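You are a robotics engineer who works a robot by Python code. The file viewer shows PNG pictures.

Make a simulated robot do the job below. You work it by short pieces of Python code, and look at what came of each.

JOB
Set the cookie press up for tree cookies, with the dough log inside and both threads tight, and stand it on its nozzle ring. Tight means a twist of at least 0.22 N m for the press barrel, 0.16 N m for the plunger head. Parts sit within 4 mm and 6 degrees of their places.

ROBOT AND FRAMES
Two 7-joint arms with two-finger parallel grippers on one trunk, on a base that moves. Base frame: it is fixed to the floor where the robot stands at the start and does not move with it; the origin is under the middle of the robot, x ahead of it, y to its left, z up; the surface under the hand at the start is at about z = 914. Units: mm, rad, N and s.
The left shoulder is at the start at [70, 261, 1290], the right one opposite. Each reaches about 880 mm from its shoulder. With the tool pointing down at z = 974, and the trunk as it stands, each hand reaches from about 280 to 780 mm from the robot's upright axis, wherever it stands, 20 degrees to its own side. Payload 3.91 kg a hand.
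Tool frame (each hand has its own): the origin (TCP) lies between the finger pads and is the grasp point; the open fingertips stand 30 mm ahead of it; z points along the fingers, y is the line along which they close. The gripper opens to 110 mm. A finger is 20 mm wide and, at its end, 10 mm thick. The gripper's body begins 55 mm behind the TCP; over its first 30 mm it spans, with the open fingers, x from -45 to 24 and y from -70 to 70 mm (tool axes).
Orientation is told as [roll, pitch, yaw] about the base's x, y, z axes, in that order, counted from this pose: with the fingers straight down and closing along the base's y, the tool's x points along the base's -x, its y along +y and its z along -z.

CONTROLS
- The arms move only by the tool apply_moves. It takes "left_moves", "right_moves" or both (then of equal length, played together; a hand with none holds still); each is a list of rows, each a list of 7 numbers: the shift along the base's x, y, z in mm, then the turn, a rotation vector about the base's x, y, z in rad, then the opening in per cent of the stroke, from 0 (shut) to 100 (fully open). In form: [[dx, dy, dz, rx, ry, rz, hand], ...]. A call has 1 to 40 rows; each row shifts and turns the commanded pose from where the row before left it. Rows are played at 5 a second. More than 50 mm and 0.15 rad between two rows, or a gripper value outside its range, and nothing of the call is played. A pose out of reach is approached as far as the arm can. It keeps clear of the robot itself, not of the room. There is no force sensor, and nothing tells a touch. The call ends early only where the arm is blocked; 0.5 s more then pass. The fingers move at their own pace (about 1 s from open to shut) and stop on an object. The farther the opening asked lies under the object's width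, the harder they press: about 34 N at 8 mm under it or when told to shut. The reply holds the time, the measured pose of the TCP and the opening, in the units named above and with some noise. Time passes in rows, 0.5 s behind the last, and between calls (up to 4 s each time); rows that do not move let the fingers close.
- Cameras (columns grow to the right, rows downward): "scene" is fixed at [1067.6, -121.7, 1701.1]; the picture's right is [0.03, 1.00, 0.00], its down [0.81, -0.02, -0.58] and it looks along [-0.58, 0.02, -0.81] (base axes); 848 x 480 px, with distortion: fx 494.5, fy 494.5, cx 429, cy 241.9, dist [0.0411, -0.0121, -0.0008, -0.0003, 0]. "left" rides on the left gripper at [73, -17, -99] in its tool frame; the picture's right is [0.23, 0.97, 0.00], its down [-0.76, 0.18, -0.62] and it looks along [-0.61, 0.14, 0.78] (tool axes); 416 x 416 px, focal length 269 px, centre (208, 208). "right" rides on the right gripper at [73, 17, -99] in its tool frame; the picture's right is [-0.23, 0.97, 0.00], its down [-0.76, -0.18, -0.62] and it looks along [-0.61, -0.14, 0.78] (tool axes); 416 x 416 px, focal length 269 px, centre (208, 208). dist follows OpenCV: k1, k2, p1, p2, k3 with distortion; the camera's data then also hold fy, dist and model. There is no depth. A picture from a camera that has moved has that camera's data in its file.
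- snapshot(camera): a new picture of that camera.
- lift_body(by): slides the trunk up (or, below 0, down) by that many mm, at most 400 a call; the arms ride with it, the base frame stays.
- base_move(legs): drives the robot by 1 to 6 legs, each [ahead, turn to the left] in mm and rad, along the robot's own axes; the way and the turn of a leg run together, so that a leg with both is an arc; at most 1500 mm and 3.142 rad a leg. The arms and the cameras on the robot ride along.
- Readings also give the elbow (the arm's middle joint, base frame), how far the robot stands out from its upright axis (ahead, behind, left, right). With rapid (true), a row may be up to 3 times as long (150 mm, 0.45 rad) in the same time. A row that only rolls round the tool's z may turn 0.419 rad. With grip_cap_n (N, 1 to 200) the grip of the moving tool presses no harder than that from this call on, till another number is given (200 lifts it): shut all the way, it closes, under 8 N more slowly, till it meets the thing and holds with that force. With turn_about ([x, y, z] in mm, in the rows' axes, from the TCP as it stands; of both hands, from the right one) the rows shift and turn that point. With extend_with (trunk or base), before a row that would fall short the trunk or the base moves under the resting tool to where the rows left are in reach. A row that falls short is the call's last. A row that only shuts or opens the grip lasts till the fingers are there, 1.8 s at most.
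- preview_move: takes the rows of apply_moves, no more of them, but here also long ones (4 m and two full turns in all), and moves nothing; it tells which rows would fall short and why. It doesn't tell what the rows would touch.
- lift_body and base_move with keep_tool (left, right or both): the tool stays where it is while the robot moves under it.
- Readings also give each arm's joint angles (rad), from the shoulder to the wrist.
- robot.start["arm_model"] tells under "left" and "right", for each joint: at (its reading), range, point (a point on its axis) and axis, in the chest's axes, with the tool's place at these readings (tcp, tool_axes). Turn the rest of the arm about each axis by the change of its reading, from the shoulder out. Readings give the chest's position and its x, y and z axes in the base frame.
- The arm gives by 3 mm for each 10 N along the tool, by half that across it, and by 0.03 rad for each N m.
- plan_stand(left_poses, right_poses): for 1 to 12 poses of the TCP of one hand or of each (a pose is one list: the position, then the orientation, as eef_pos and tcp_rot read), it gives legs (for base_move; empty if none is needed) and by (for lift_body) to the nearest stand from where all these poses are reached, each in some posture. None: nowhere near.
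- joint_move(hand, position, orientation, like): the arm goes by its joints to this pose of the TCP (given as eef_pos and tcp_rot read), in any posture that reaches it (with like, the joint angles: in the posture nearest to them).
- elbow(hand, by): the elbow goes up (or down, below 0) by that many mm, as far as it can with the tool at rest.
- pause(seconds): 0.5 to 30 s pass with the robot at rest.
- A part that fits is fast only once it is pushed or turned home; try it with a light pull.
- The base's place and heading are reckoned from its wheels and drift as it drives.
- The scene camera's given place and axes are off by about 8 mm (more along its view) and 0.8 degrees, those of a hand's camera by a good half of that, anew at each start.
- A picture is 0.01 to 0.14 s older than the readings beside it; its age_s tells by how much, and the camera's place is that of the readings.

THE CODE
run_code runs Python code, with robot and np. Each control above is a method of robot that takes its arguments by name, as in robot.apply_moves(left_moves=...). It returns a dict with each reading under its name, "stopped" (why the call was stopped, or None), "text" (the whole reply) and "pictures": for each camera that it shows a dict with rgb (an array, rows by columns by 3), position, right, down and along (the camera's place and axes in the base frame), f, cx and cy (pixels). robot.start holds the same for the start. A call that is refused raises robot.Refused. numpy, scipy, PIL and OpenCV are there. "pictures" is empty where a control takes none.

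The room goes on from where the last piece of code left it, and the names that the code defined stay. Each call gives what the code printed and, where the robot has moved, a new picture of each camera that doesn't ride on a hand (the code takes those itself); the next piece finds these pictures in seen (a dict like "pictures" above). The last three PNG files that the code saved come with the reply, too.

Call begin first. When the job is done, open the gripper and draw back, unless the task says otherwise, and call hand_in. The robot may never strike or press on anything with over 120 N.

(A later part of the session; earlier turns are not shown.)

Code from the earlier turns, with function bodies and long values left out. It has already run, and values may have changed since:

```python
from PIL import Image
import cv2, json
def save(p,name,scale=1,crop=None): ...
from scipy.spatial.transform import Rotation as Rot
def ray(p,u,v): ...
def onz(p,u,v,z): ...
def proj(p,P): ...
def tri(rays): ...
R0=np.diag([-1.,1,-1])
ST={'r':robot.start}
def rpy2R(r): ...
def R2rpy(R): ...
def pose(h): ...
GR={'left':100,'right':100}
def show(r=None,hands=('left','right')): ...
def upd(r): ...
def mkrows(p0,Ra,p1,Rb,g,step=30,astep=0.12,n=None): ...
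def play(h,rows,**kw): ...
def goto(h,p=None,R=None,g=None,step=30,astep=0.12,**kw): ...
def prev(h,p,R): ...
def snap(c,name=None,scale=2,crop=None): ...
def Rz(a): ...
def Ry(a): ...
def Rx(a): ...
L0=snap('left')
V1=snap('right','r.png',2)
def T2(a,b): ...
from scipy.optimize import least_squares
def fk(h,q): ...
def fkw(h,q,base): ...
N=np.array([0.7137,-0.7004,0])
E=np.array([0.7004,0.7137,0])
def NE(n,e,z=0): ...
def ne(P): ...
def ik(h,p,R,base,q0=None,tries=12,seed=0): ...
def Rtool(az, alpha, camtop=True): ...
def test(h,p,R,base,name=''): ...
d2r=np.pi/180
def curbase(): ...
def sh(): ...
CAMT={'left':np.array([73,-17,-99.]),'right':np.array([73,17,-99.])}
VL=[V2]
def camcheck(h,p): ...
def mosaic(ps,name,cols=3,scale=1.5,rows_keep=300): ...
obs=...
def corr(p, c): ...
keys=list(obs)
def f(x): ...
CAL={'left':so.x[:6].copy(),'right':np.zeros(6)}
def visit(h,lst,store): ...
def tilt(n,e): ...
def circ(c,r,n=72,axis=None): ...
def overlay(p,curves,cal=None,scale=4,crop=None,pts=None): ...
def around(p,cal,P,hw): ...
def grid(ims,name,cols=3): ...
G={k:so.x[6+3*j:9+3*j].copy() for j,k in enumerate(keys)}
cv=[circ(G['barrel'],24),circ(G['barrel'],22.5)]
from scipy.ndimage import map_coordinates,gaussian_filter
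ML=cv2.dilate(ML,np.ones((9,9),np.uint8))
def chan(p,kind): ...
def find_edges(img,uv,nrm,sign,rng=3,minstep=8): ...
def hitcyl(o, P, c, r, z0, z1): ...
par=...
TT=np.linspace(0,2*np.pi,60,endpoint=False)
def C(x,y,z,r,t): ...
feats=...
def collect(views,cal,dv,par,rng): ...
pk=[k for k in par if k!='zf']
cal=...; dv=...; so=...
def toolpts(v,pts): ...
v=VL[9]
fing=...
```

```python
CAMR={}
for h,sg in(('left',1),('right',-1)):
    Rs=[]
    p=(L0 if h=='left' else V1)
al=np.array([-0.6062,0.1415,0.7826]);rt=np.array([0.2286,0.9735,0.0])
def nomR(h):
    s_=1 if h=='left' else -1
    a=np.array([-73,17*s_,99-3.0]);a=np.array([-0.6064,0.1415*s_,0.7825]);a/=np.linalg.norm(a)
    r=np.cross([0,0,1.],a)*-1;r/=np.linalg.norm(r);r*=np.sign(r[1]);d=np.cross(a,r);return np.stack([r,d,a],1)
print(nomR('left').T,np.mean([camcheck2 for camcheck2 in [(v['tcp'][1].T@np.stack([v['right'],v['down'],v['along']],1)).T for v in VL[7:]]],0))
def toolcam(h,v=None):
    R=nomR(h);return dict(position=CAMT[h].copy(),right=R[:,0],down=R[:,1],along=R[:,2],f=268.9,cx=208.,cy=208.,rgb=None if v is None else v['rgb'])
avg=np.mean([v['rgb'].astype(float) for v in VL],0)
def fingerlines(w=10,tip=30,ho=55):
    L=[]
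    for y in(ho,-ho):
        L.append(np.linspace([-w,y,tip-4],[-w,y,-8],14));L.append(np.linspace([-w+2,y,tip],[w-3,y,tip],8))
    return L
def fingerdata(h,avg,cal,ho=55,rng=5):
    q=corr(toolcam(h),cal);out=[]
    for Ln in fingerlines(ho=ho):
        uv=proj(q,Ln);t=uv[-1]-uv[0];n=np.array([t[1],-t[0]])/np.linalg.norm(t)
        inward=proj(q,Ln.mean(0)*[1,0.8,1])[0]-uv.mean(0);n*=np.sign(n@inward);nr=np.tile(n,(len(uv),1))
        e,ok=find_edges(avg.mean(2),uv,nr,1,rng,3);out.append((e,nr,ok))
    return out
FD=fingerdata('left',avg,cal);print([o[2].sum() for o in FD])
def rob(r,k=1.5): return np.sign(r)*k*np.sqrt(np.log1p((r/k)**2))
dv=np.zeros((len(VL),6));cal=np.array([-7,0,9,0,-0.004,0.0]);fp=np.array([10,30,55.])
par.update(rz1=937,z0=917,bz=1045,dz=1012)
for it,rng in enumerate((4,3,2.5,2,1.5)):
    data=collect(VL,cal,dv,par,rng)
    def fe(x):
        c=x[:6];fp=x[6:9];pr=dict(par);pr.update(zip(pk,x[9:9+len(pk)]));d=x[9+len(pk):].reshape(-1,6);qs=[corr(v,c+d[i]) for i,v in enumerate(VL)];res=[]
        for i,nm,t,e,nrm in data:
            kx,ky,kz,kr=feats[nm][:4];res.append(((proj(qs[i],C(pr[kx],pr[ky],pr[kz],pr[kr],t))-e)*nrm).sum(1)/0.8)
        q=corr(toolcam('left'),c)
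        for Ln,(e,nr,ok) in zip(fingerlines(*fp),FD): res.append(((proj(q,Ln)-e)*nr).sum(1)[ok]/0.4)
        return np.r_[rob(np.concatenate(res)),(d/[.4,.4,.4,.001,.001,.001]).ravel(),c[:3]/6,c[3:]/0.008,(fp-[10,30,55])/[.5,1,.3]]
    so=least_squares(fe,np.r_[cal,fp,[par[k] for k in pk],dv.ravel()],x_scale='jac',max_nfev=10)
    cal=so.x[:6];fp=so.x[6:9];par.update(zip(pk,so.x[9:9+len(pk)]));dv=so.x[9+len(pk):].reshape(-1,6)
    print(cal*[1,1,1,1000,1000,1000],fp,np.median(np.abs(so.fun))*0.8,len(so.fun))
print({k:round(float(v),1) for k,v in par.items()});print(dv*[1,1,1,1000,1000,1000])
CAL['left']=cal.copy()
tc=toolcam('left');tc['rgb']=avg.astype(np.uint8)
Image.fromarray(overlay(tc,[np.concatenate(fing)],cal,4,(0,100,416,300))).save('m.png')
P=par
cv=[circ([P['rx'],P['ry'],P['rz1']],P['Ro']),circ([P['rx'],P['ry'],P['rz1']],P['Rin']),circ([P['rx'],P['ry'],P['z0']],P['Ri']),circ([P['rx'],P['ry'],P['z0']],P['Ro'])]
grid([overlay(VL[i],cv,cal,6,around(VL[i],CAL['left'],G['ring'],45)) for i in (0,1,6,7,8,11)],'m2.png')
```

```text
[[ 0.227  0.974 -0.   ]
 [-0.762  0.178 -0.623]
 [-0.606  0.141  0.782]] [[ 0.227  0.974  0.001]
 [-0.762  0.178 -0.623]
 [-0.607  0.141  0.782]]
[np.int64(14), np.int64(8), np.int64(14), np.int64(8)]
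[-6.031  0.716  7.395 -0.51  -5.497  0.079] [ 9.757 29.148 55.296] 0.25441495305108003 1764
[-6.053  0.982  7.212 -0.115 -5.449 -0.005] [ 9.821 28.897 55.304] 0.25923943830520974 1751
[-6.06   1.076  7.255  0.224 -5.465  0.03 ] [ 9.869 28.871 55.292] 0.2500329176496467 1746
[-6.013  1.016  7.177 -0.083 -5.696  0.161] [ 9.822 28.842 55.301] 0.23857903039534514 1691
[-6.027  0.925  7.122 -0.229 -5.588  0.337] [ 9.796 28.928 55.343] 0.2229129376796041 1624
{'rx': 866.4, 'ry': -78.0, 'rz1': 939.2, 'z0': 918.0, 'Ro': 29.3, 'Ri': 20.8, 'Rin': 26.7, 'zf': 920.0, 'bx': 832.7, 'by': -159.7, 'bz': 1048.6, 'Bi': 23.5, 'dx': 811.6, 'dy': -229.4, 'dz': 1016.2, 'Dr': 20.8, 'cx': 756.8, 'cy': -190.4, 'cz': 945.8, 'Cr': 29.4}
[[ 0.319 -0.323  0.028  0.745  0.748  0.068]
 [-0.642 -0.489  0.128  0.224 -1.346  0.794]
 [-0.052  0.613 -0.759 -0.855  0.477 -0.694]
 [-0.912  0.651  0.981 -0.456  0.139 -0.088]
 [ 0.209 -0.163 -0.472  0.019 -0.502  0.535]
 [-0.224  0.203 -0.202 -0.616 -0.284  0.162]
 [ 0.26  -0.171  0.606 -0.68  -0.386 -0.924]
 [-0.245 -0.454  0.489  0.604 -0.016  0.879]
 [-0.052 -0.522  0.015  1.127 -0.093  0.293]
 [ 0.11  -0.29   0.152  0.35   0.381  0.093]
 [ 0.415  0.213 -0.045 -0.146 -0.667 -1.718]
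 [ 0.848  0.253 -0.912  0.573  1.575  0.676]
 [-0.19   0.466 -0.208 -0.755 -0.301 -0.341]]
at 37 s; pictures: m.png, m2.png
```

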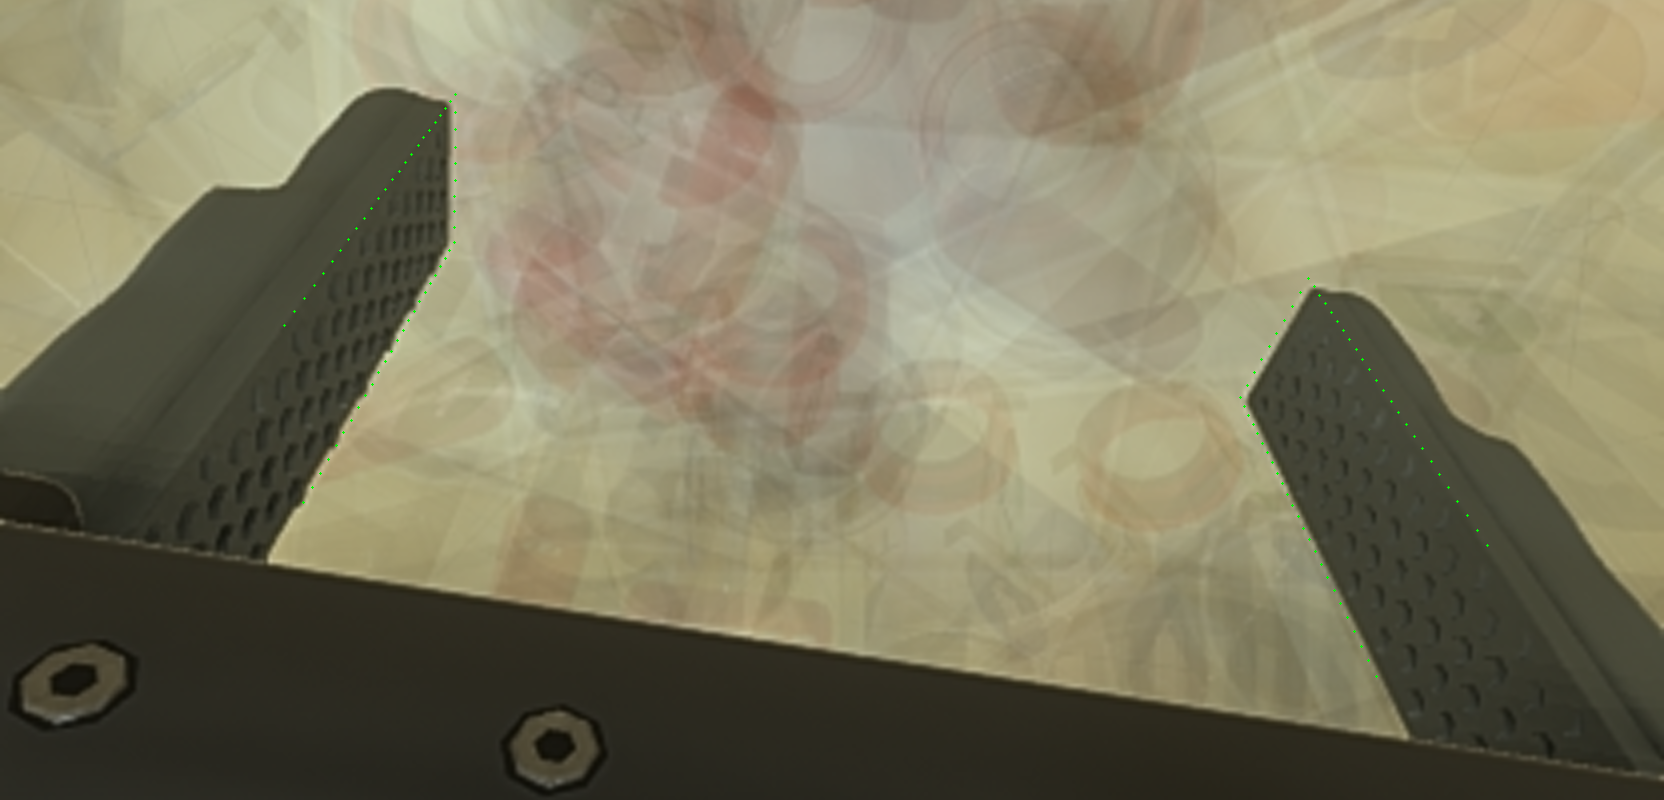

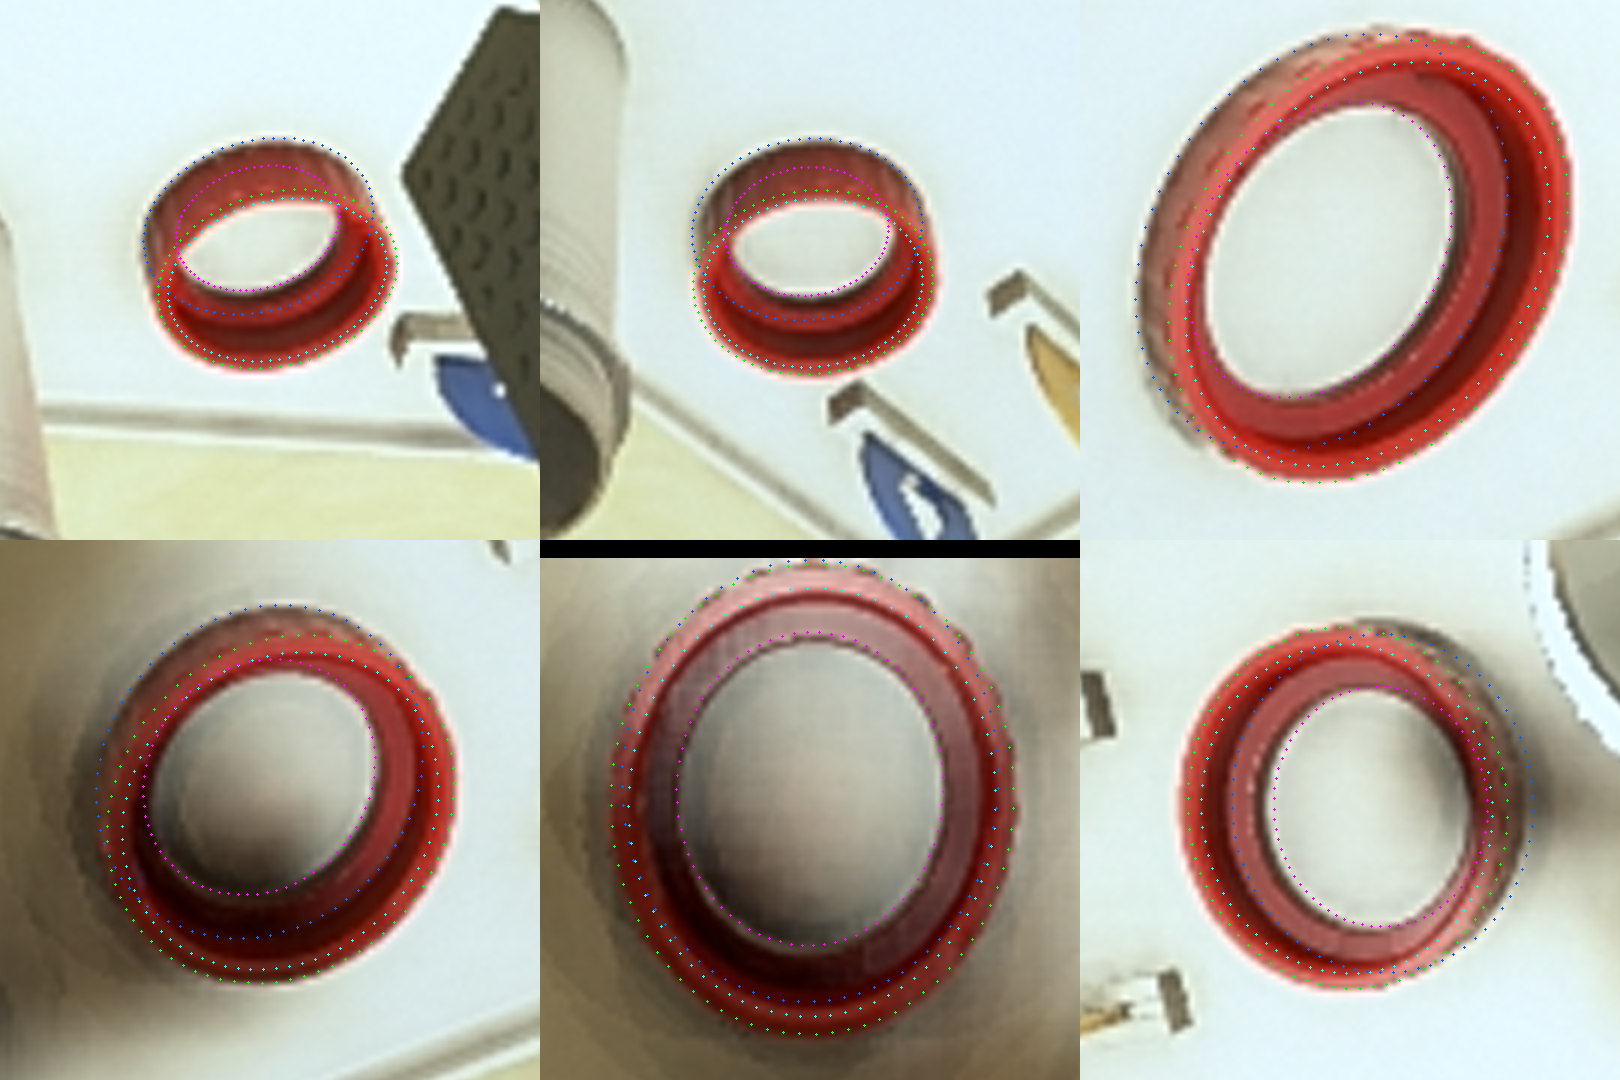

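```python
VC=[corr(v,CAL['left']+dv[i]) for i,v in enumerate(VL)]
def gmask(p):
    a=p['rgb'].astype(float);return (a[...,1]-0.5*(a[...,0]+a[...,2])>14)&(a[...,1]>a[...,0]+18)
rays=[]
for i,q in enumerate(VC):
    m=gmask(q).astype(np.uint8);n,lab,st,cen=cv2.connectedComponentsWithStats(m)
    if n>1:
        k=1+st[1:,4].argmax();print(i,st[k],cen[k])
        if i in(0,9,10,11,2): rays.append(ray(q,*cen[k]))
X,e=tri(rays);print(X,ne(X),e)
Dc=np.array([X[0],X[1],943.]);Dax=np.array([np.cos(-33*d2r),np.sin(-33*d2r),0])
grid([overlay(VC[i],[circ(Dc,25,axis=Dax)],None,8,around(VC[i],np.zeros(6),Dc,35)) for i in (0,2,4,9,10,11)],'m.png')
print('edge',ne(onz(VC[10],5/1.5,55/1.5,914)),ne(onz(VC[10],250/1.5,230/1.5,914)),ne(onz(VC[5],108/1.5,10/1.5,914)),ne(onz(VC[5],137/1.5,330/1.5,914)))
print('wall',ne(onz(VC[10],0,50/1.5,914)),ne(onz(VC[11],2/1.5,60/1.5,914)),ne(onz(VC[11],52/1.5,238/1.5,914)))
print('tray',ne(onz(VC[6],82/1.5,103/1.5,925)),ne(onz(VC[6],243/1.5,295/1.5,925)),ne(onz(VC[11],133/1.5,100/1.5,925)),ne(onz(VC[11],205/1.5,315/1.5,925)))
```

```text
0 [345 171  40  20 460] [365.722 180.454]
1 [301 203  20  27 182] [310.39  216.379]
2 [250 211   7  32 143] [253.49  227.392]
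3 [ 98 187  30  26 328] [112.21  200.341]
4 [  0  30  39  20 433] [18.397 41.06 ]
9 [137  69  27  48 328] [147.226  92.238]
10 [133  93  36  22 326] [149.42  104.629]
11 [135 181  37  13 234] [151.932 187.265]
12 [198 196   8  23  79] [201.759 207.304]
[837.286  29.215 950.495] [577.109 607.286 950.495] [1.4333592008700788, 1.0662585032092262, 2.2909455776510503, 0.6377145392826529, 0.472025333092739]
edge [506.912 817.546 914.   ] [518.181 553.068 914.   ] [526.415 473.293 914.   ] [530.249 206.988 914.   ]
wall [507.868 822.493 914.   ] [745.333 819.657 914.   ] [591.697 818.829 914.   ]
tray [612.633 289.667 925.   ] [792.227 328.991 925.   ] [710.479 687.145 925.   ] [530.629 648.308 925.   ]
at 37 s; pictures: m.png
```

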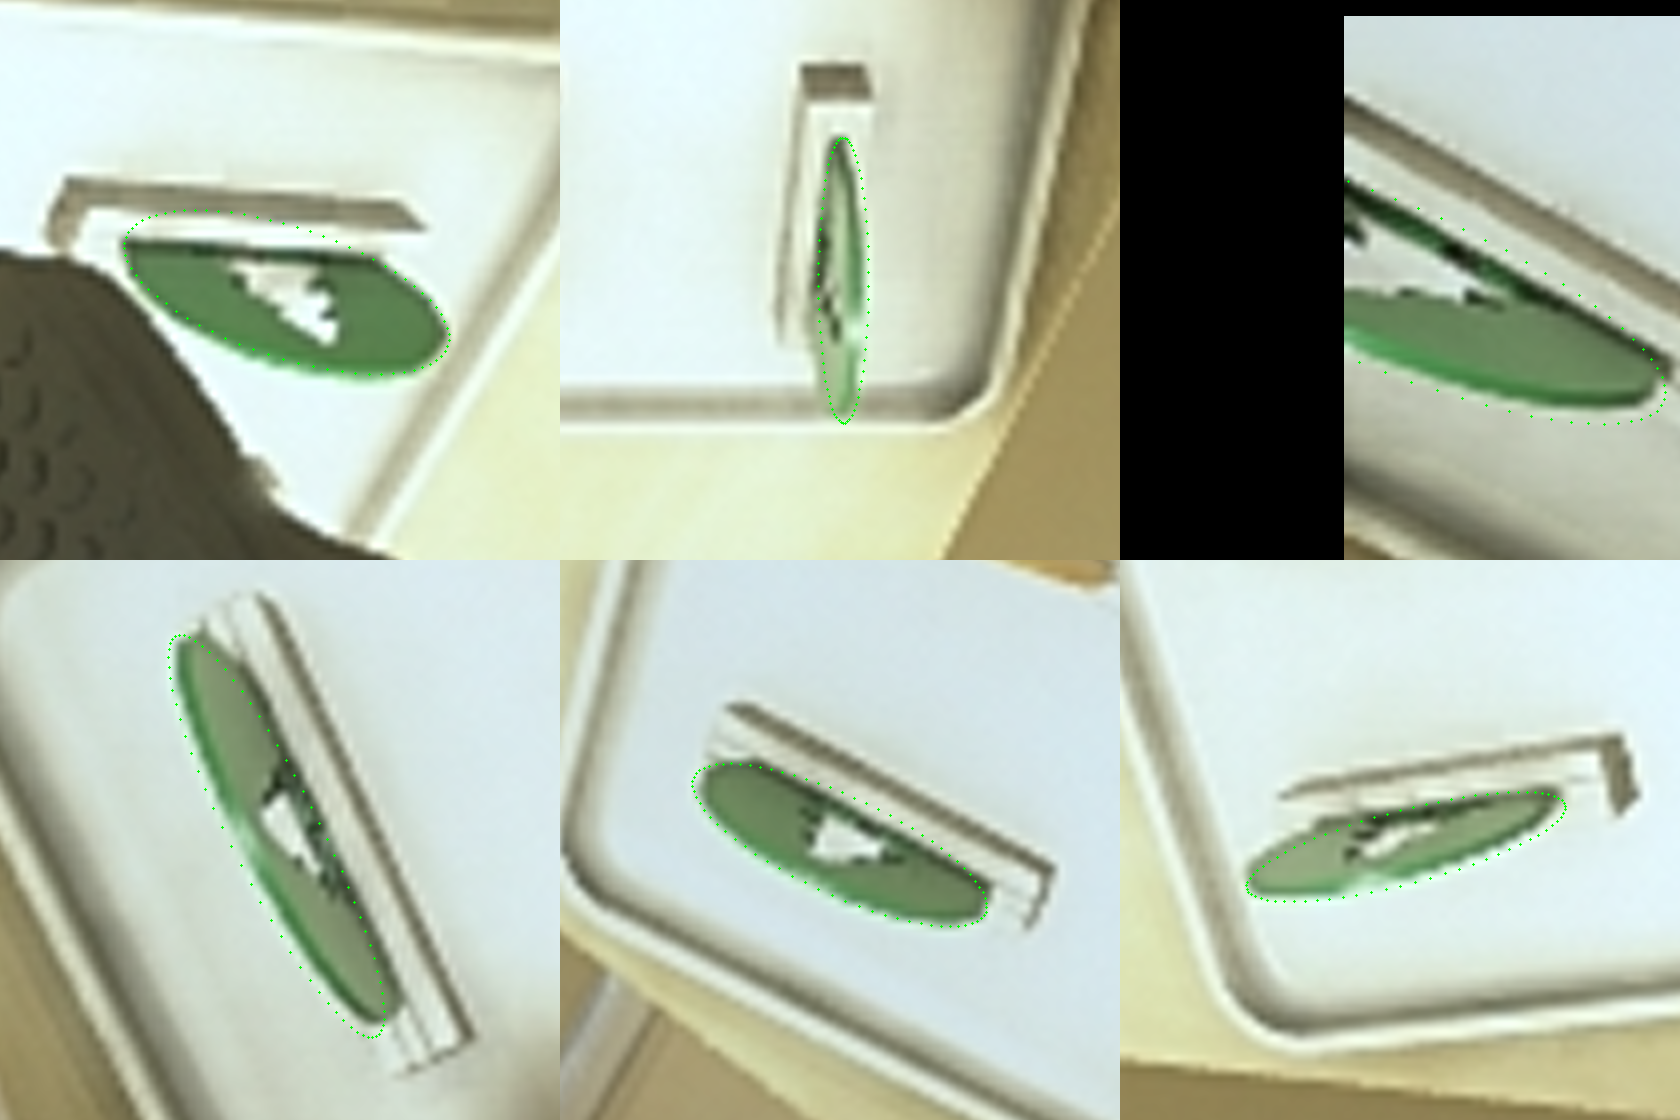

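```python
def campose(h,p):
    Rc=np.stack([p['right'],p['down'],p['along']],1);U,_,Vt=np.linalg.svd(Rc);R=U@Vt@nomR(h).T
    return p['position']-R@CAMT[h],R
for i in range(8):
    r=upd(robot.pause(seconds=0.5));p=snap('left');P,R=campose('left',p)
    print(np.array(r['left_eef_pos']),np.array(r['left_tcp_rot']),np.round(P,2),np.round(R2rpy(R)*1000,1),np.array(r['left_joint angles']))
print(r['text'])
```

```text
[ 701.  -227.4 1129.9] [-0.089 -0.336  1.064] [ 702.03 -228.08 1128.96] [ -89.2 -337.1 1064. ] [ 2.178  0.089 -2.297  1.7   -1.241  0.485 -1.518]
[ 702.6 -227.2 1129.9] [-0.089 -0.336  1.064] [ 702.22 -227.88 1128.95] [ -89.3 -337.  1064.1] [ 2.178  0.089 -2.297  1.7   -1.241  0.485 -1.518]
[ 702.6 -227.2 1129.9] [-0.091 -0.34   1.065] [ 701.95 -228.32 1129.05] [ -89.2 -338.  1064. ] [ 2.178  0.089 -2.297  1.7   -1.241  0.485 -1.518]
[ 702.6 -227.2 1129.9] [-0.089 -0.337  1.066] [ 701.96 -228.32 1129.06] [ -89.2 -338.1 1063.9] [ 2.178  0.089 -2.297  1.7   -1.241  0.485 -1.518]
[ 702.6 -227.2 1129.9] [-0.089 -0.337  1.066] [ 701.96 -228.42 1129.06] [ -89.2 -338.1 1063.9] [ 2.178  0.089 -2.297  1.7   -1.241  0.485 -1.518]
[ 702.6 -227.2 1129.9] [-0.089 -0.337  1.066] [ 701.96 -228.42 1129.06] [ -89.2 -338.1 1063.9] [ 2.178  0.089 -2.297  1.7   -1.241  0.485 -1.518]
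[ 702.6 -227.2 1129.9] [-0.089 -0.337  1.066] [ 701.96 -228.42 1129.06] [ -89.2 -338.1 1063.9] [ 2.178  0.089 -2.297  1.7   -1.241  0.485 -1.518]
[ 702.6 -227.2 1129.9] [-0.089 -0.337  1.066] [ 701.96 -228.42 1129.06] [ -89.2 -338.1 1063.9] [ 2.178  0.089 -2.297  1.7   -1.241  0.485 -1.518]
clock: 40.7
left_eef_pos: [702.6, -227.2, 1129.9]
left_tcp_rot: [-0.089, -0.337, 1.066]
left_opening: 110.0
left_joint angles: [2.178, 0.089, -2.297, 1.7, -1.241, 0.485, -1.518]
left_elbow: [656.1, -73.3, 1489.7]
right_eef_pos: [292.2, -516.4, 1241.5]
right_tcp_rot: [0.003, -0.006, -0.756]
right_opening: 110.2
right_joint angles: [2.482, 0.714, -2.108, 2.094, -1.335, 0.618, 2.843]
right_elbow: [45.6, -540.7, 1521.4]
trunk travel left (down, up): [-800.0, 140.0]
robot x, y, heading: [183.2, -0.8, -0.758]
stands out: [603.0, 284.0, 339.0, 566.0]
chest position: [183.3, 0.1, 1289.3]
chest axes: [[0.7268, -0.6868, -0.0002], [0.6868, 0.7268, 0.0001], [0.0, -0.0002, 1.0]]
at 41 s; pictures: scene
```

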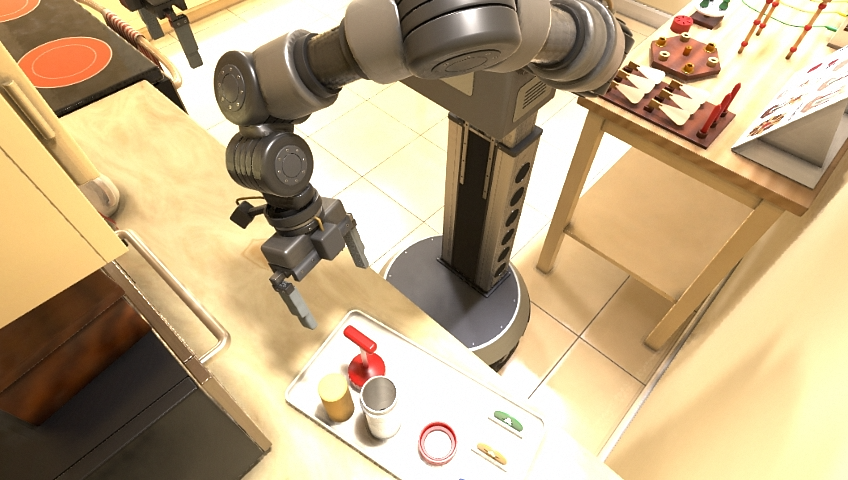

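```python
def tp(h): return campose(h,snap(h))
def go(h,p=None,R=None,g=None,step=30,astep=0.13,fine=0,check=True,**kw):
    if g is not None: GR[h]=g
    for k in range(1+fine):
        p0,Ra=tp(h);P=p0 if p is None else np.array(p,float);Rb=Ra if R is None else R
        if k==0:
            p,R=P,Rb
        elif np.linalg.norm(P-p0)<0.35 and Rot.from_matrix(Rb@Ra.T).magnitude()<0.0025: break
        rows=mkrows(p0,Ra,P,Rb,GR[h],step,astep)
        if k==0 and check:
            t=robot.preview_move(**{h+'_moves':mkrows(p0,Ra,P,Rb,GR[h],n=min(len(rows),40))})['text']
            if 'every row' not in t: raise RuntimeError(t)
        r=play(h,rows+[[0,0,0,0,0,0,GR[h]]],**kw)
        if r['stopped']: raise RuntimeError(r['stopped'])
    p0,Ra=tp(h);r=ST['r']
    print(h,'at',np.round(p0,1),'ne',np.round(ne(p0)),'err',np.round(p0-p,1),np.round(Rot.from_matrix(Ra@R.T).as_rotvec()*1000,1),'open',r[h+'_opening'],'q',np.round(r[h+'_joint angles'],2),'elb',np.round(ne(r[h+'_elbow'])))
def grip(h,g,n=1,**kw):
    GR[h]=g;r=play(h,[[0,0,0,0,0,0,g]]*n,**kw);print(h,'opening',r[h+'_opening']);return r
def look(h):
    v=snap(h);v['tcp']=campose(h,v);return v
go('left',NE(660,450,1140),Rz(150*d2r)@R0)
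Rg=Rtool(-112*d2r,82*d2r,False)
RING=np.array([866.4,-78.0,931])
Pg=RING-Rg[:,2]*22
go('left',Pg+[0,0,170],Rg,g=75)
go('left',Pg+[0,0,60],Rg,fine=1)
v=look('left');VL.append(v)
def ringcv(x,y,z0): return [circ([x,y,z0+21.2],29.3),circ([x,y,z0+21.2],26.5),circ([x,y,z0],20.8)]
Image.fromarray(overlay(v,ringcv(866.4,-78,918),CAL['left'],3,(0,0,416,300))).save('m.png')
```

```text
left at [ 788.  -139.6 1138.8] ne [ 660.  452. 1139.] err [ 1.7  1.5 -1.2] [-0.8 -2.6  2.9] open 110.0 q [ 2.15  0.63 -2.15  1.76 -1.28  0.4  -0.28] elb [ 473.  598. 1447.]
left at [ 867.3  -75.5 1124.4] ne [ 672.  554. 1124.] err [-0.3 -0.3  1.6] [-0.1 -2.7 -0.1] open 82.9 q [ 2.1   0.86 -2.14  1.59 -1.29  0.4   1.07] elb [ 429.  667. 1411.]
left at [ 866.3  -75.5 1011. ] ne [ 671.  553. 1011.] err [-1.3 -0.4 -1.8] [ 1.   5.5 -3. ] open 82.9 q [ 1.87  0.88 -2.15  1.58 -1.09  0.26  1.08] elb [ 447.  673. 1352.]
at 49 s; pictures: scene, m.png
```

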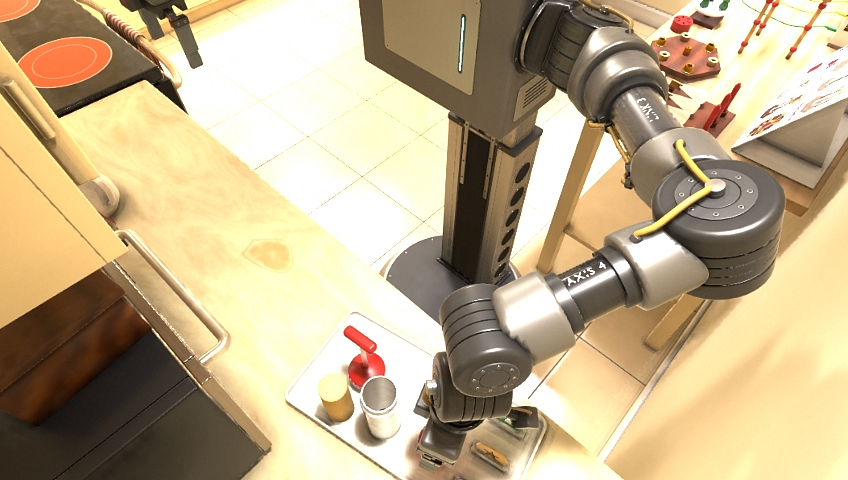

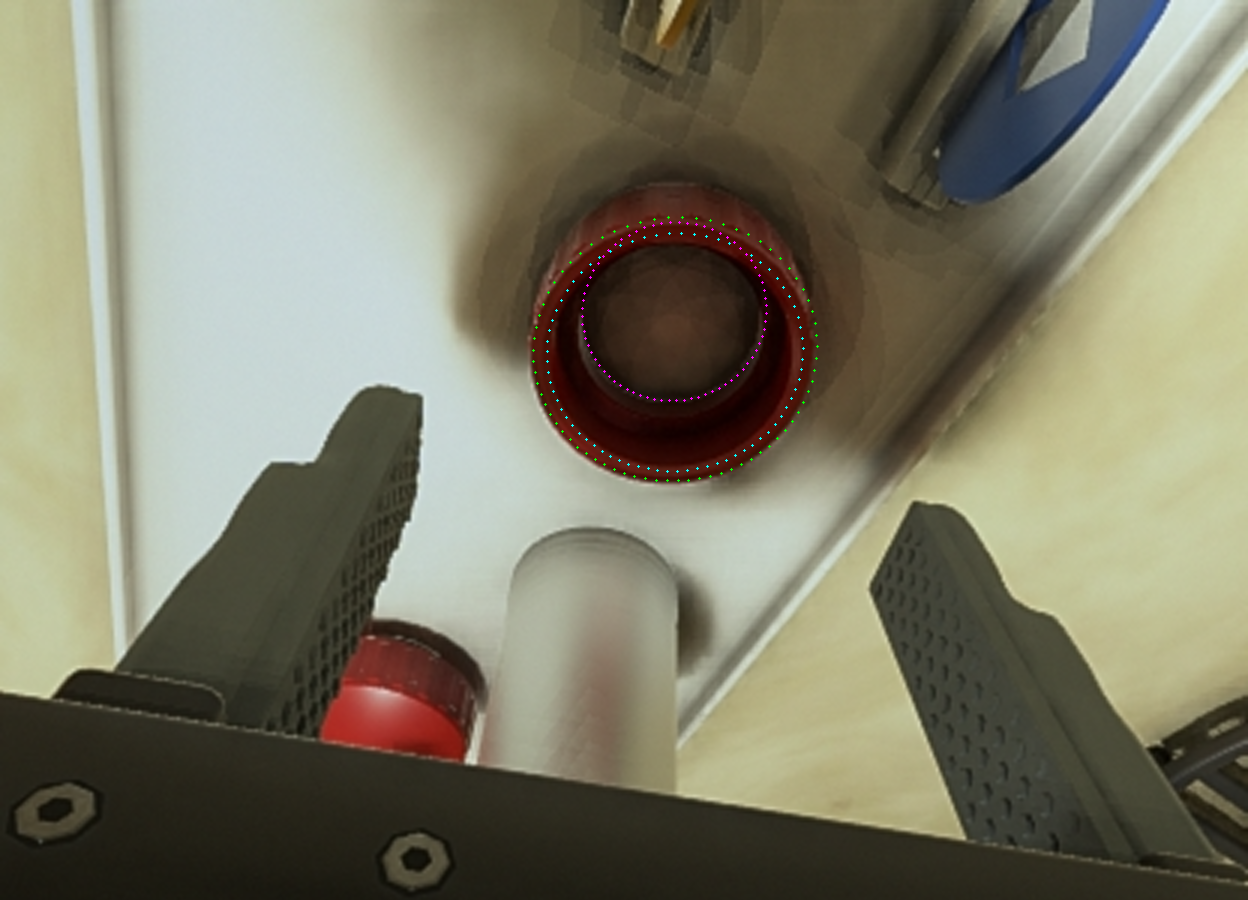

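```python
go('left',Pg+[0,0,0.5],Rg,step=15)
grip('left',30,grip_cap_n=15)
grip('left',30,n=2)
v=look('left');save(v,'a.png',2)
go('left',Pg+[0,0,40],Rg,step=15)
v2=look('left');save(v2,'b.png',2)
```

```text
left at [867.7 -75.3 954.4] ne [672. 554. 954.] err [ 0.1 -0.2  1.1] [-6.5 -0.5  4.8] open 82.9 q [ 1.73  0.87 -2.15  1.54 -0.99  0.19  1.06] elb [ 454.  668. 1319.]
left opening 57.5
left opening 57.5
left at [868.6 -74.8 992.3] ne [672. 555. 992.] err [ 1.1  0.4 -0.5] [ 3.2  1.1 -4.9] open 57.5 q [ 1.83  0.87 -2.17  1.56 -1.05  0.23  1.07] elb [ 449.  670. 1341.]
at 54 s; pictures: scene, a.png, b.png
```

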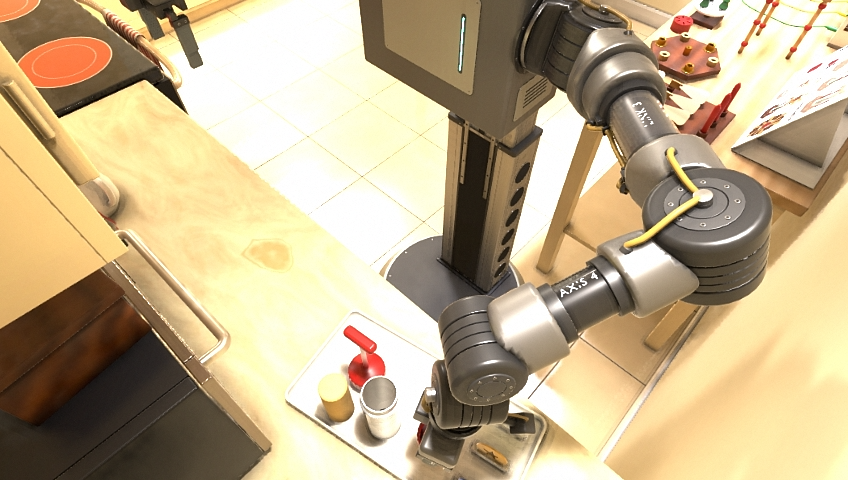

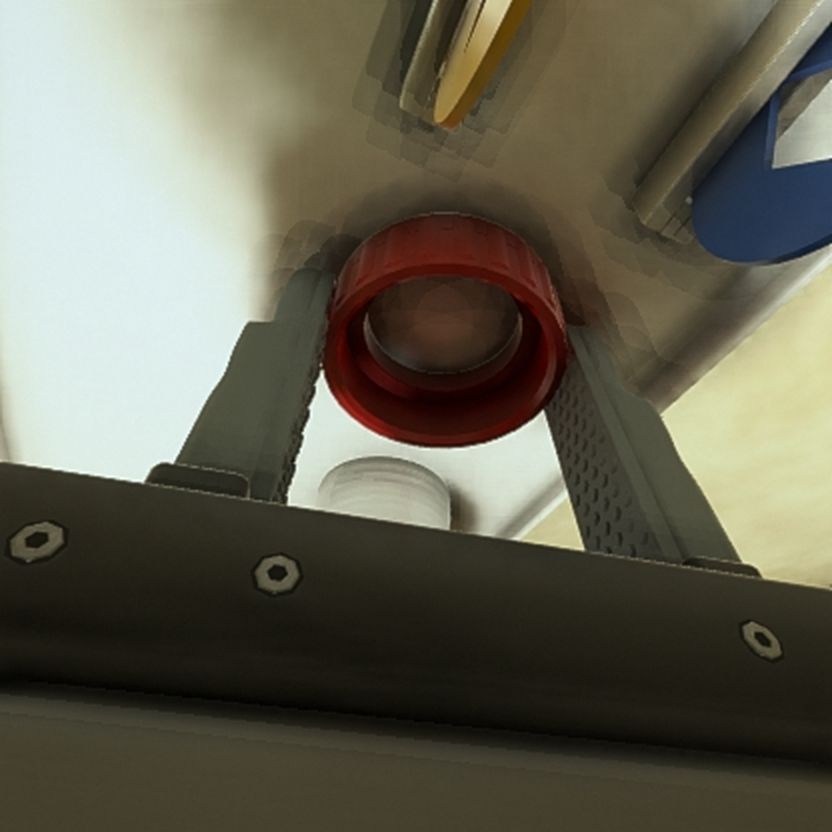

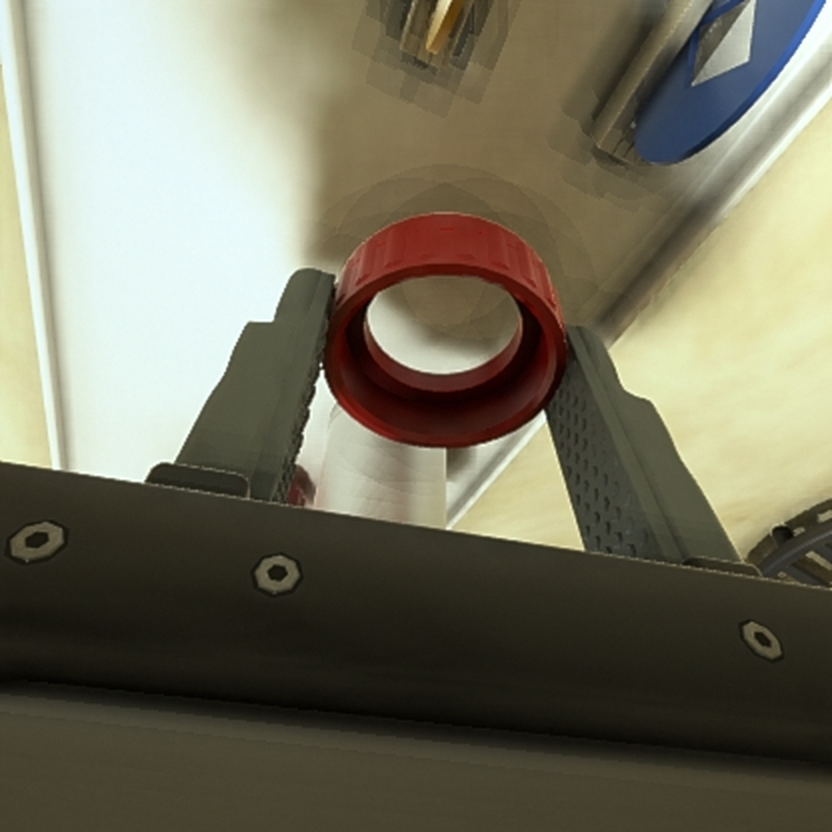

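```python
Pgr,Rgr=v['tcp']
ring_in_tool=Rgr.T@(np.array([866.4,-78.0,918])-Pgr)
W=NE(615,190,914)
Rw=Rz(-60*d2r)@Rgr
Pw=W-Rw@ring_in_tool
go('left',Pg+[0,0,180],Rgr)
go('left',Pw+[0,0,180],Rw)
v=look('left');save(v,'a.png',2)
go('left',Pw+[0,0,8],Rw,step=20)
for i in range(6):
    play('left',[[0,0,-2,0,0,0,30],[0,0,0,0,0,0,30]]);P,R=tp('left');print(np.round(P+R@ring_in_tool,2))
v=look('left');save(v,'b.png',2)
```

```text
left at [ 866.5  -75.9 1133.3] ne [ 672.  553. 1133.] err [-1.1 -0.7  0.5] [ 5.9 -2.3  1.7] open 57.5 q [ 2.1   0.87 -2.11  1.58 -1.32  0.4   1.07] elb [ 429.  665. 1414.]
left at [ 575.4 -293.3 1130.9] ne [ 616.  194. 1131.] err [-0.4 -0.2  0.6] [-7.8  8.4 -1.9] open 57.5 q [ 2.02  0.21 -1.9   1.77 -1.12  0.48  0.94] elb [ 541.  449. 1446.]
left at [ 576.5 -293.2  958.8] ne [617. 195. 959.] err [ 0.7 -0.1  0.6] [-2.5 -0.2 -2.2] open 57.5 q [ 1.7   0.15 -2.05  1.69 -0.99  0.17  0.87] elb [ 573.  428. 1324.]
[ 572.79 -295.93  921.46]
[ 573.93 -294.78  917.12]
[ 572.74 -295.67  915.96]
[ 573.31 -295.52  913.48]
[ 573.19 -296.73  913.87]
[ 573.23 -296.59  913.71]
at 64 s; pictures: scene, a.png, b.png
```

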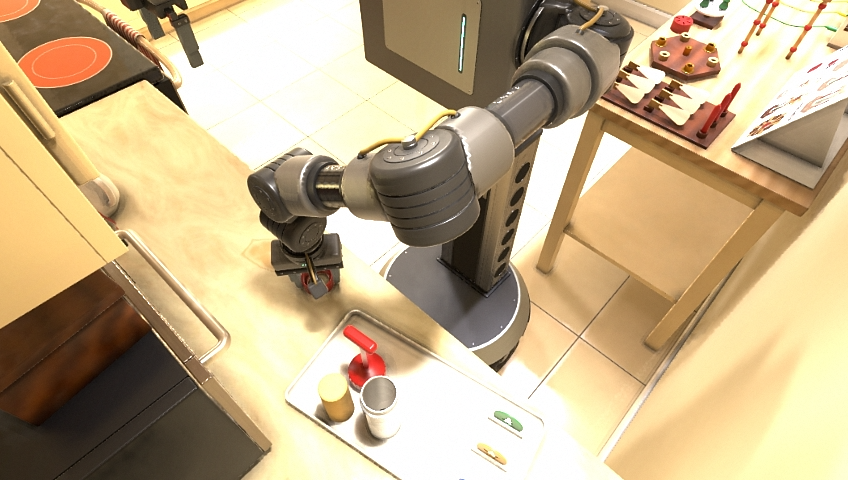

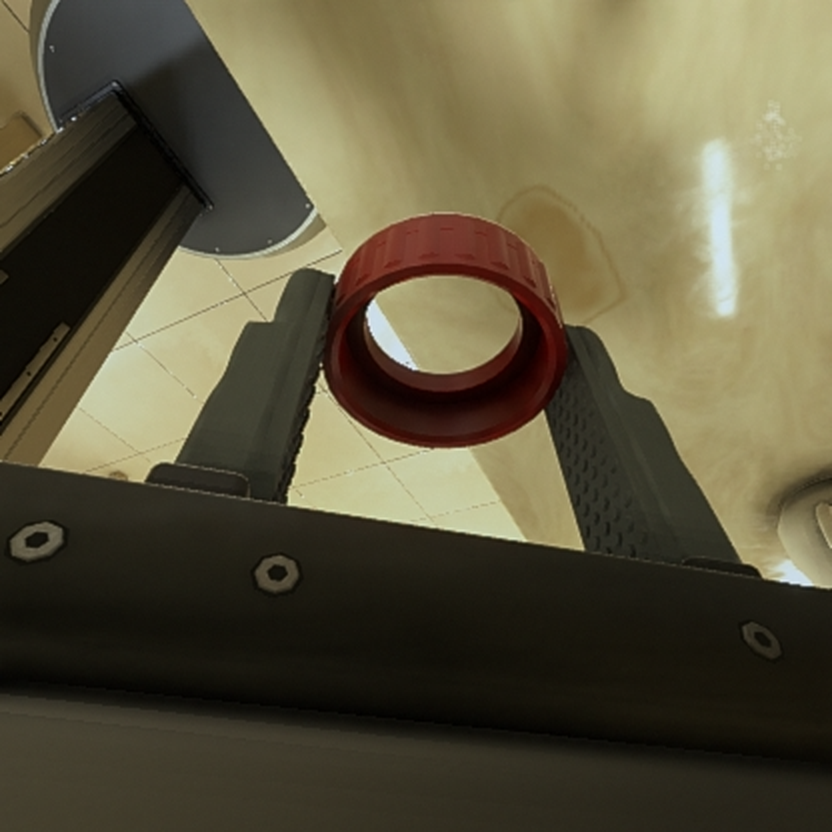

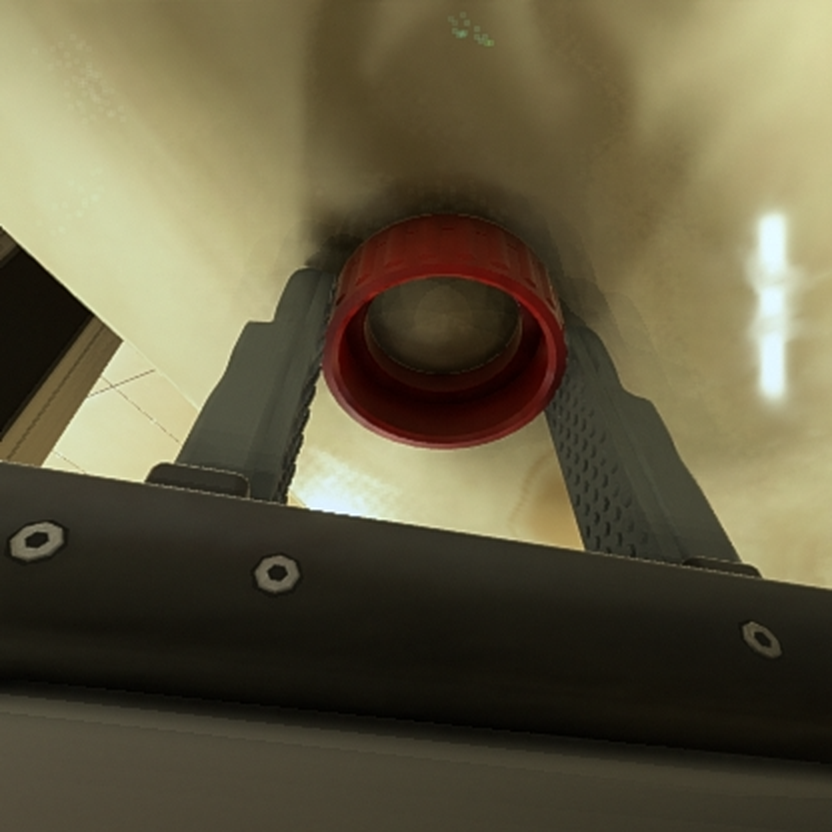

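```python
play('left',[[0,0,2.5,0,0,0,30],[0,0,0,0,0,0,30]])
VR=[look('left')]
grip('left',75)
VR.append(look('left'))
P,R=tp('left')
go('left',P+[0,0,40],R,step=20);VR.append(look('left'))
for yw in (270,180,90,135):
    go('left',W+[0,0,85],Rz(yw*d2r)@R0);VR.append(look('left'))
grid([overlay(v,ringcv(573.2,-296.2,914),CAL['left'],3.5,around(v,CAL['left'],W+[0,0,12],80)) for v in VR[1:]],'m.png')
```

```text
left opening 82.4
left at [ 577.1 -294.2  989.3] ne [618. 194. 989.] err [ 0.9 -0.   1.3] [ 0.4 -1.2  0.8] open 82.4 q [ 1.75  0.16 -2.03  1.71 -1.01  0.21  0.89] elb [ 570.  431. 1353.]
left at [ 570.3 -294.6  998.7] ne [613. 189. 999.] err [-1.7  0.5 -0.3] [-0.  -1.6  3.8] open 82.4 q [ 1.73  0.1  -1.93  1.73 -1.21  0.1   2.38] elb [ 575.  408. 1342.]
left at [ 572.  -295.4  997. ] ne [615. 190. 997.] err [-0.  -0.3 -2. ] [ 1.8 -5.5 -3. ] open 82.4 q [ 1.85  0.05 -2.12  1.76 -1.    0.18  0.87] elb [ 566.  387. 1382.]
left at [ 573.2 -295.2 1000.9] ne [ 616.  191. 1001.] err [ 1.2 -0.   1.9] [ 3.2 -2.3 -0.5] open 82.4 q [ 1.9   0.02 -2.21  1.77 -0.9   0.22 -0.67] elb [ 560.  380. 1402.]
left at [ 571.9 -295.5  999.7] ne [ 615.  190. 1000.] err [-0.1 -0.4  0.7] [-4.7  2.2  5.8] open 82.4 q [ 1.83  0.06 -2.09  1.76 -1.03  0.16  0.08] elb [ 566.  393. 1378.]
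at 77 s; pictures: scene, m.png
```

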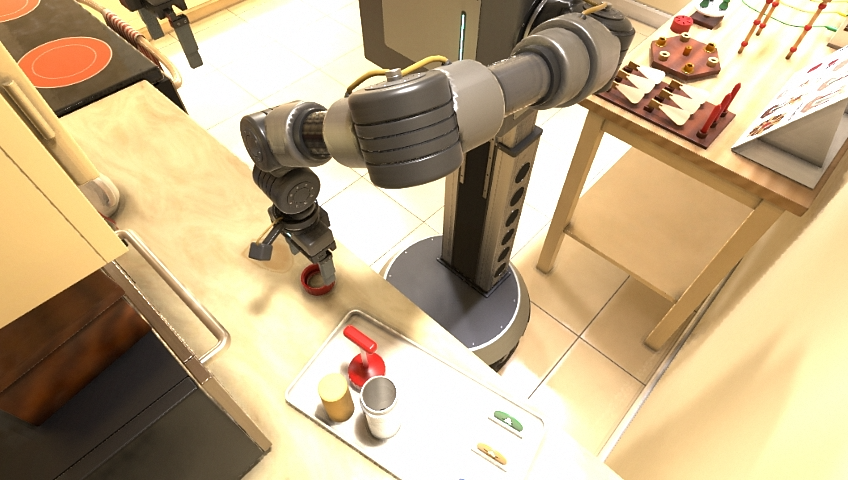

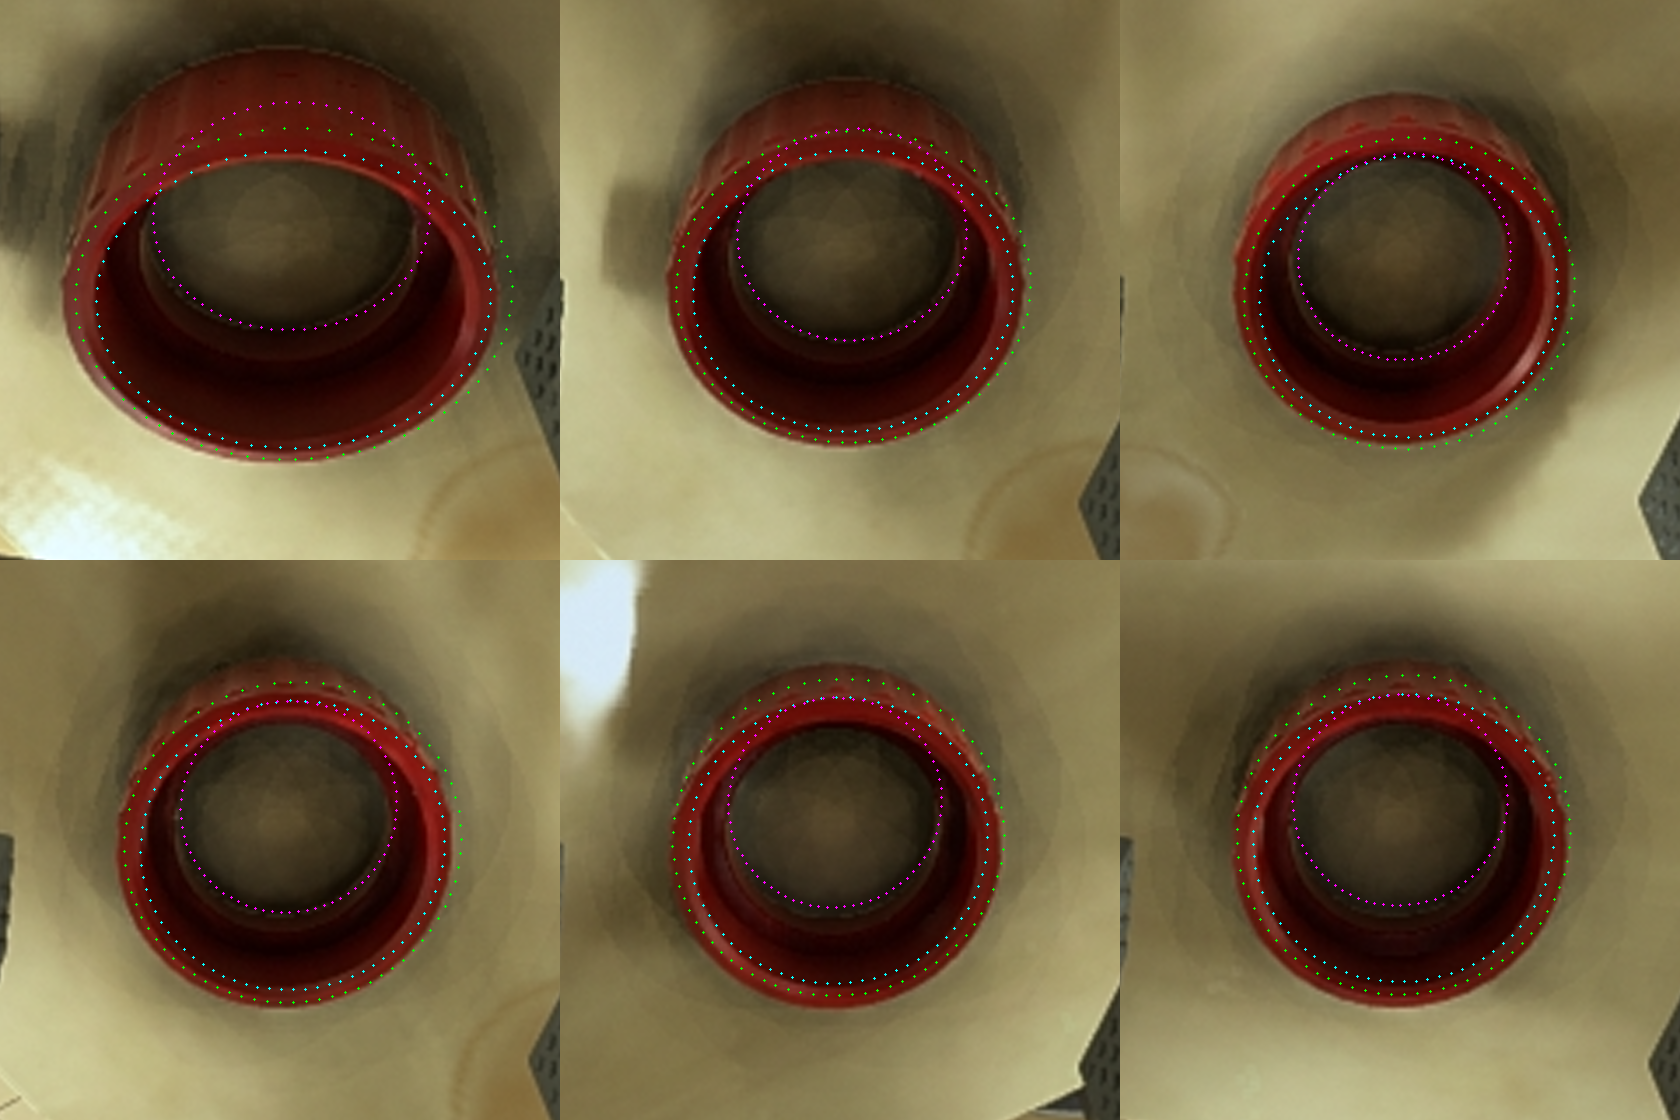

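```python
def chan(p,kind):
    a=p['rgb'].astype(float)
    if kind=='G': return a[...,1]
    if kind=='B': return a[...,2]
    if kind=='L': return a.mean(2)
    if kind=='R': return a[...,0]
    if kind=='RG': return a[...,1]-a[...,0]     # low on red
    if kind=='GR': return a[...,0]-a[...,1]     # low on green
def circ_edges(v,q,c,r,side,ch,sg,rng,axis=None,n=90,mask=None,minstep=4,sel=None):
    P=circ(c,r,n,axis);nr=(P-c)/r;d=P-q['position'];d/=np.linalg.norm(d,axis=1)[:,None]
    ok=(nr*d).sum(1)*side>0.05 if side else np.ones(n,bool)
    if sel is not None: ok&=sel(P,nr)
    uv=proj(q,P);tg=np.roll(uv,-1,0)-np.roll(uv,1,0);nrm=np.stack([tg[:,1],-tg[:,0]],1);nrm/=np.linalg.norm(nrm,axis=1)[:,None]
    nrm*=np.sign(((uv-proj(q,c))*nrm).sum(1))[:,None]
    ok&=(uv>4).all(1)&(uv<411).all(1)
    if mask is not None: ui=np.clip(uv,0,415).astype(int);ok&=mask[ui[:,1],ui[:,0]]==0
    idx=np.where(ok)[0]
    if len(idx)==0: return idx,np.zeros((0,2)),np.zeros((0,2))
    e,k=find_edges(chan(v,ch),uv[idx],nrm[idx],sg,rng,minstep)
    return idx[k],e[k],nrm[idx][k]
def fitcircles(views,cals,model,x0,prior=None,rngs=(6,4,2.5,2),masks=None,perview=0.0,n=90,verbose=True):
    # model(x)-> list of (centre,r,side,chan,sign,axis,sel)
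    x=np.array(x0,float);nx=len(x);dvv=np.zeros((len(views),3));qs=[corr(v,c) for v,c in zip(views,cals)]
    def qq(i,d): q=dict(qs[i]);q['position']=qs[i]['position']+d[i];return q
    for rng in rngs:
        M=model(x);D=[]
        for i,v in enumerate(views):
            for j,m in enumerate(M):
                idx,e,nr=circ_edges(v,qq(i,dvv),np.array(m[0]),m[1],m[2],m[3],m[4],rng,m[5] if len(m)>5 else None,n,None if masks is None else masks[i],sel=m[6] if len(m)>6 else None)
                if len(idx): D.append((i,j,idx,e,nr))
        def ff(y):
            M=model(y[:nx]);d=y[nx:].reshape(-1,3) if perview else dvv;res=[]
            for i,j,idx,e,nr in D:
                m=M[j];res.append(((proj(qq(i,d),circ(m[0],m[1],n,m[5] if len(m)>5 else None)[idx])-e)*nr).sum(1)/0.7)
            out=[rob(np.concatenate(res))]
            if perview: out.append(d.ravel()/perview)
            if prior is not None: out.append((y[:nx]-np.array(x0))/np.array(prior))
            return np.concatenate(out)
        so=least_squares(ff,np.r_[x,dvv.ravel()] if perview else x,x_scale='jac',max_nfev=15)
        x=so.x[:nx]
        if perview: dvv=so.x[nx:].reshape(-1,3)
    if verbose: print('fit',np.round(x,2),'n',sum(len(d[2]) for d in D),'med px',round(float(np.median(np.abs(so.fun))*0.7),2))
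    return x,dvv
def ringmodel(x):
    cx,cy,z0,h,Ro,Ri,Rb,hb=x
    return [([cx,cy,z0+h],Ro,1,'RG',1),([cx,cy,z0],Ro,-1,'RG',1),([cx,cy,z0+hb],Rb,-1,'RG',-1,None,None)]
xr,dd=fitcircles(VR[1:],[CAL['left']]*6,ringmodel,[572,-296.5,914,21.5,29.3,20.8,25,20.5],prior=[5,5,.3,2,1,1,2,1],perview=0.5)
print(dd)
def ringcv(x,y,z0): return [circ([x,y,z0+xr[3]],xr[4]),circ([x,y,z0+xr[7]],xr[6]),circ([x,y,z0],20.8),circ([x,y,z0+5],20.8)]
grid([overlay(v,ringcv(*xr[:3]),CAL['left'],3.5,around(v,CAL['left'],W+[0,0,12],80)) for v in VR[1:]],'m.png')
B=np.array([832.7,-159.7,0])
def barrelcv(B): return [circ(B+[0,0,1048.6],23.5),circ(B+[0,0,1048.6],26),circ(B+[0,0,1034],28.5),circ(B+[0,0,918],24)]
grid([overlay(VL[i],barrelcv(B),CAL['left'],4,around(VL[i],CAL['left'],B+[0,0,1000],75)) for i in (1,7,12,2,6,13)],'m2.png')
```

```text
fit [ 571.83 -294.68  914.23   21.11   29.35   20.8    25.36   20.06] n 681 med px 0.12
[[ 0.201  0.188  0.364]
 [-0.366  0.575 -0.143]
 [ 0.425  0.067 -0.659]
 [ 0.469  0.527  0.7  ]
 [-1.121 -1.088 -0.344]
 [ 0.395 -0.287 -0.545]]
at 77 s; pictures: m.png, m2.png
```

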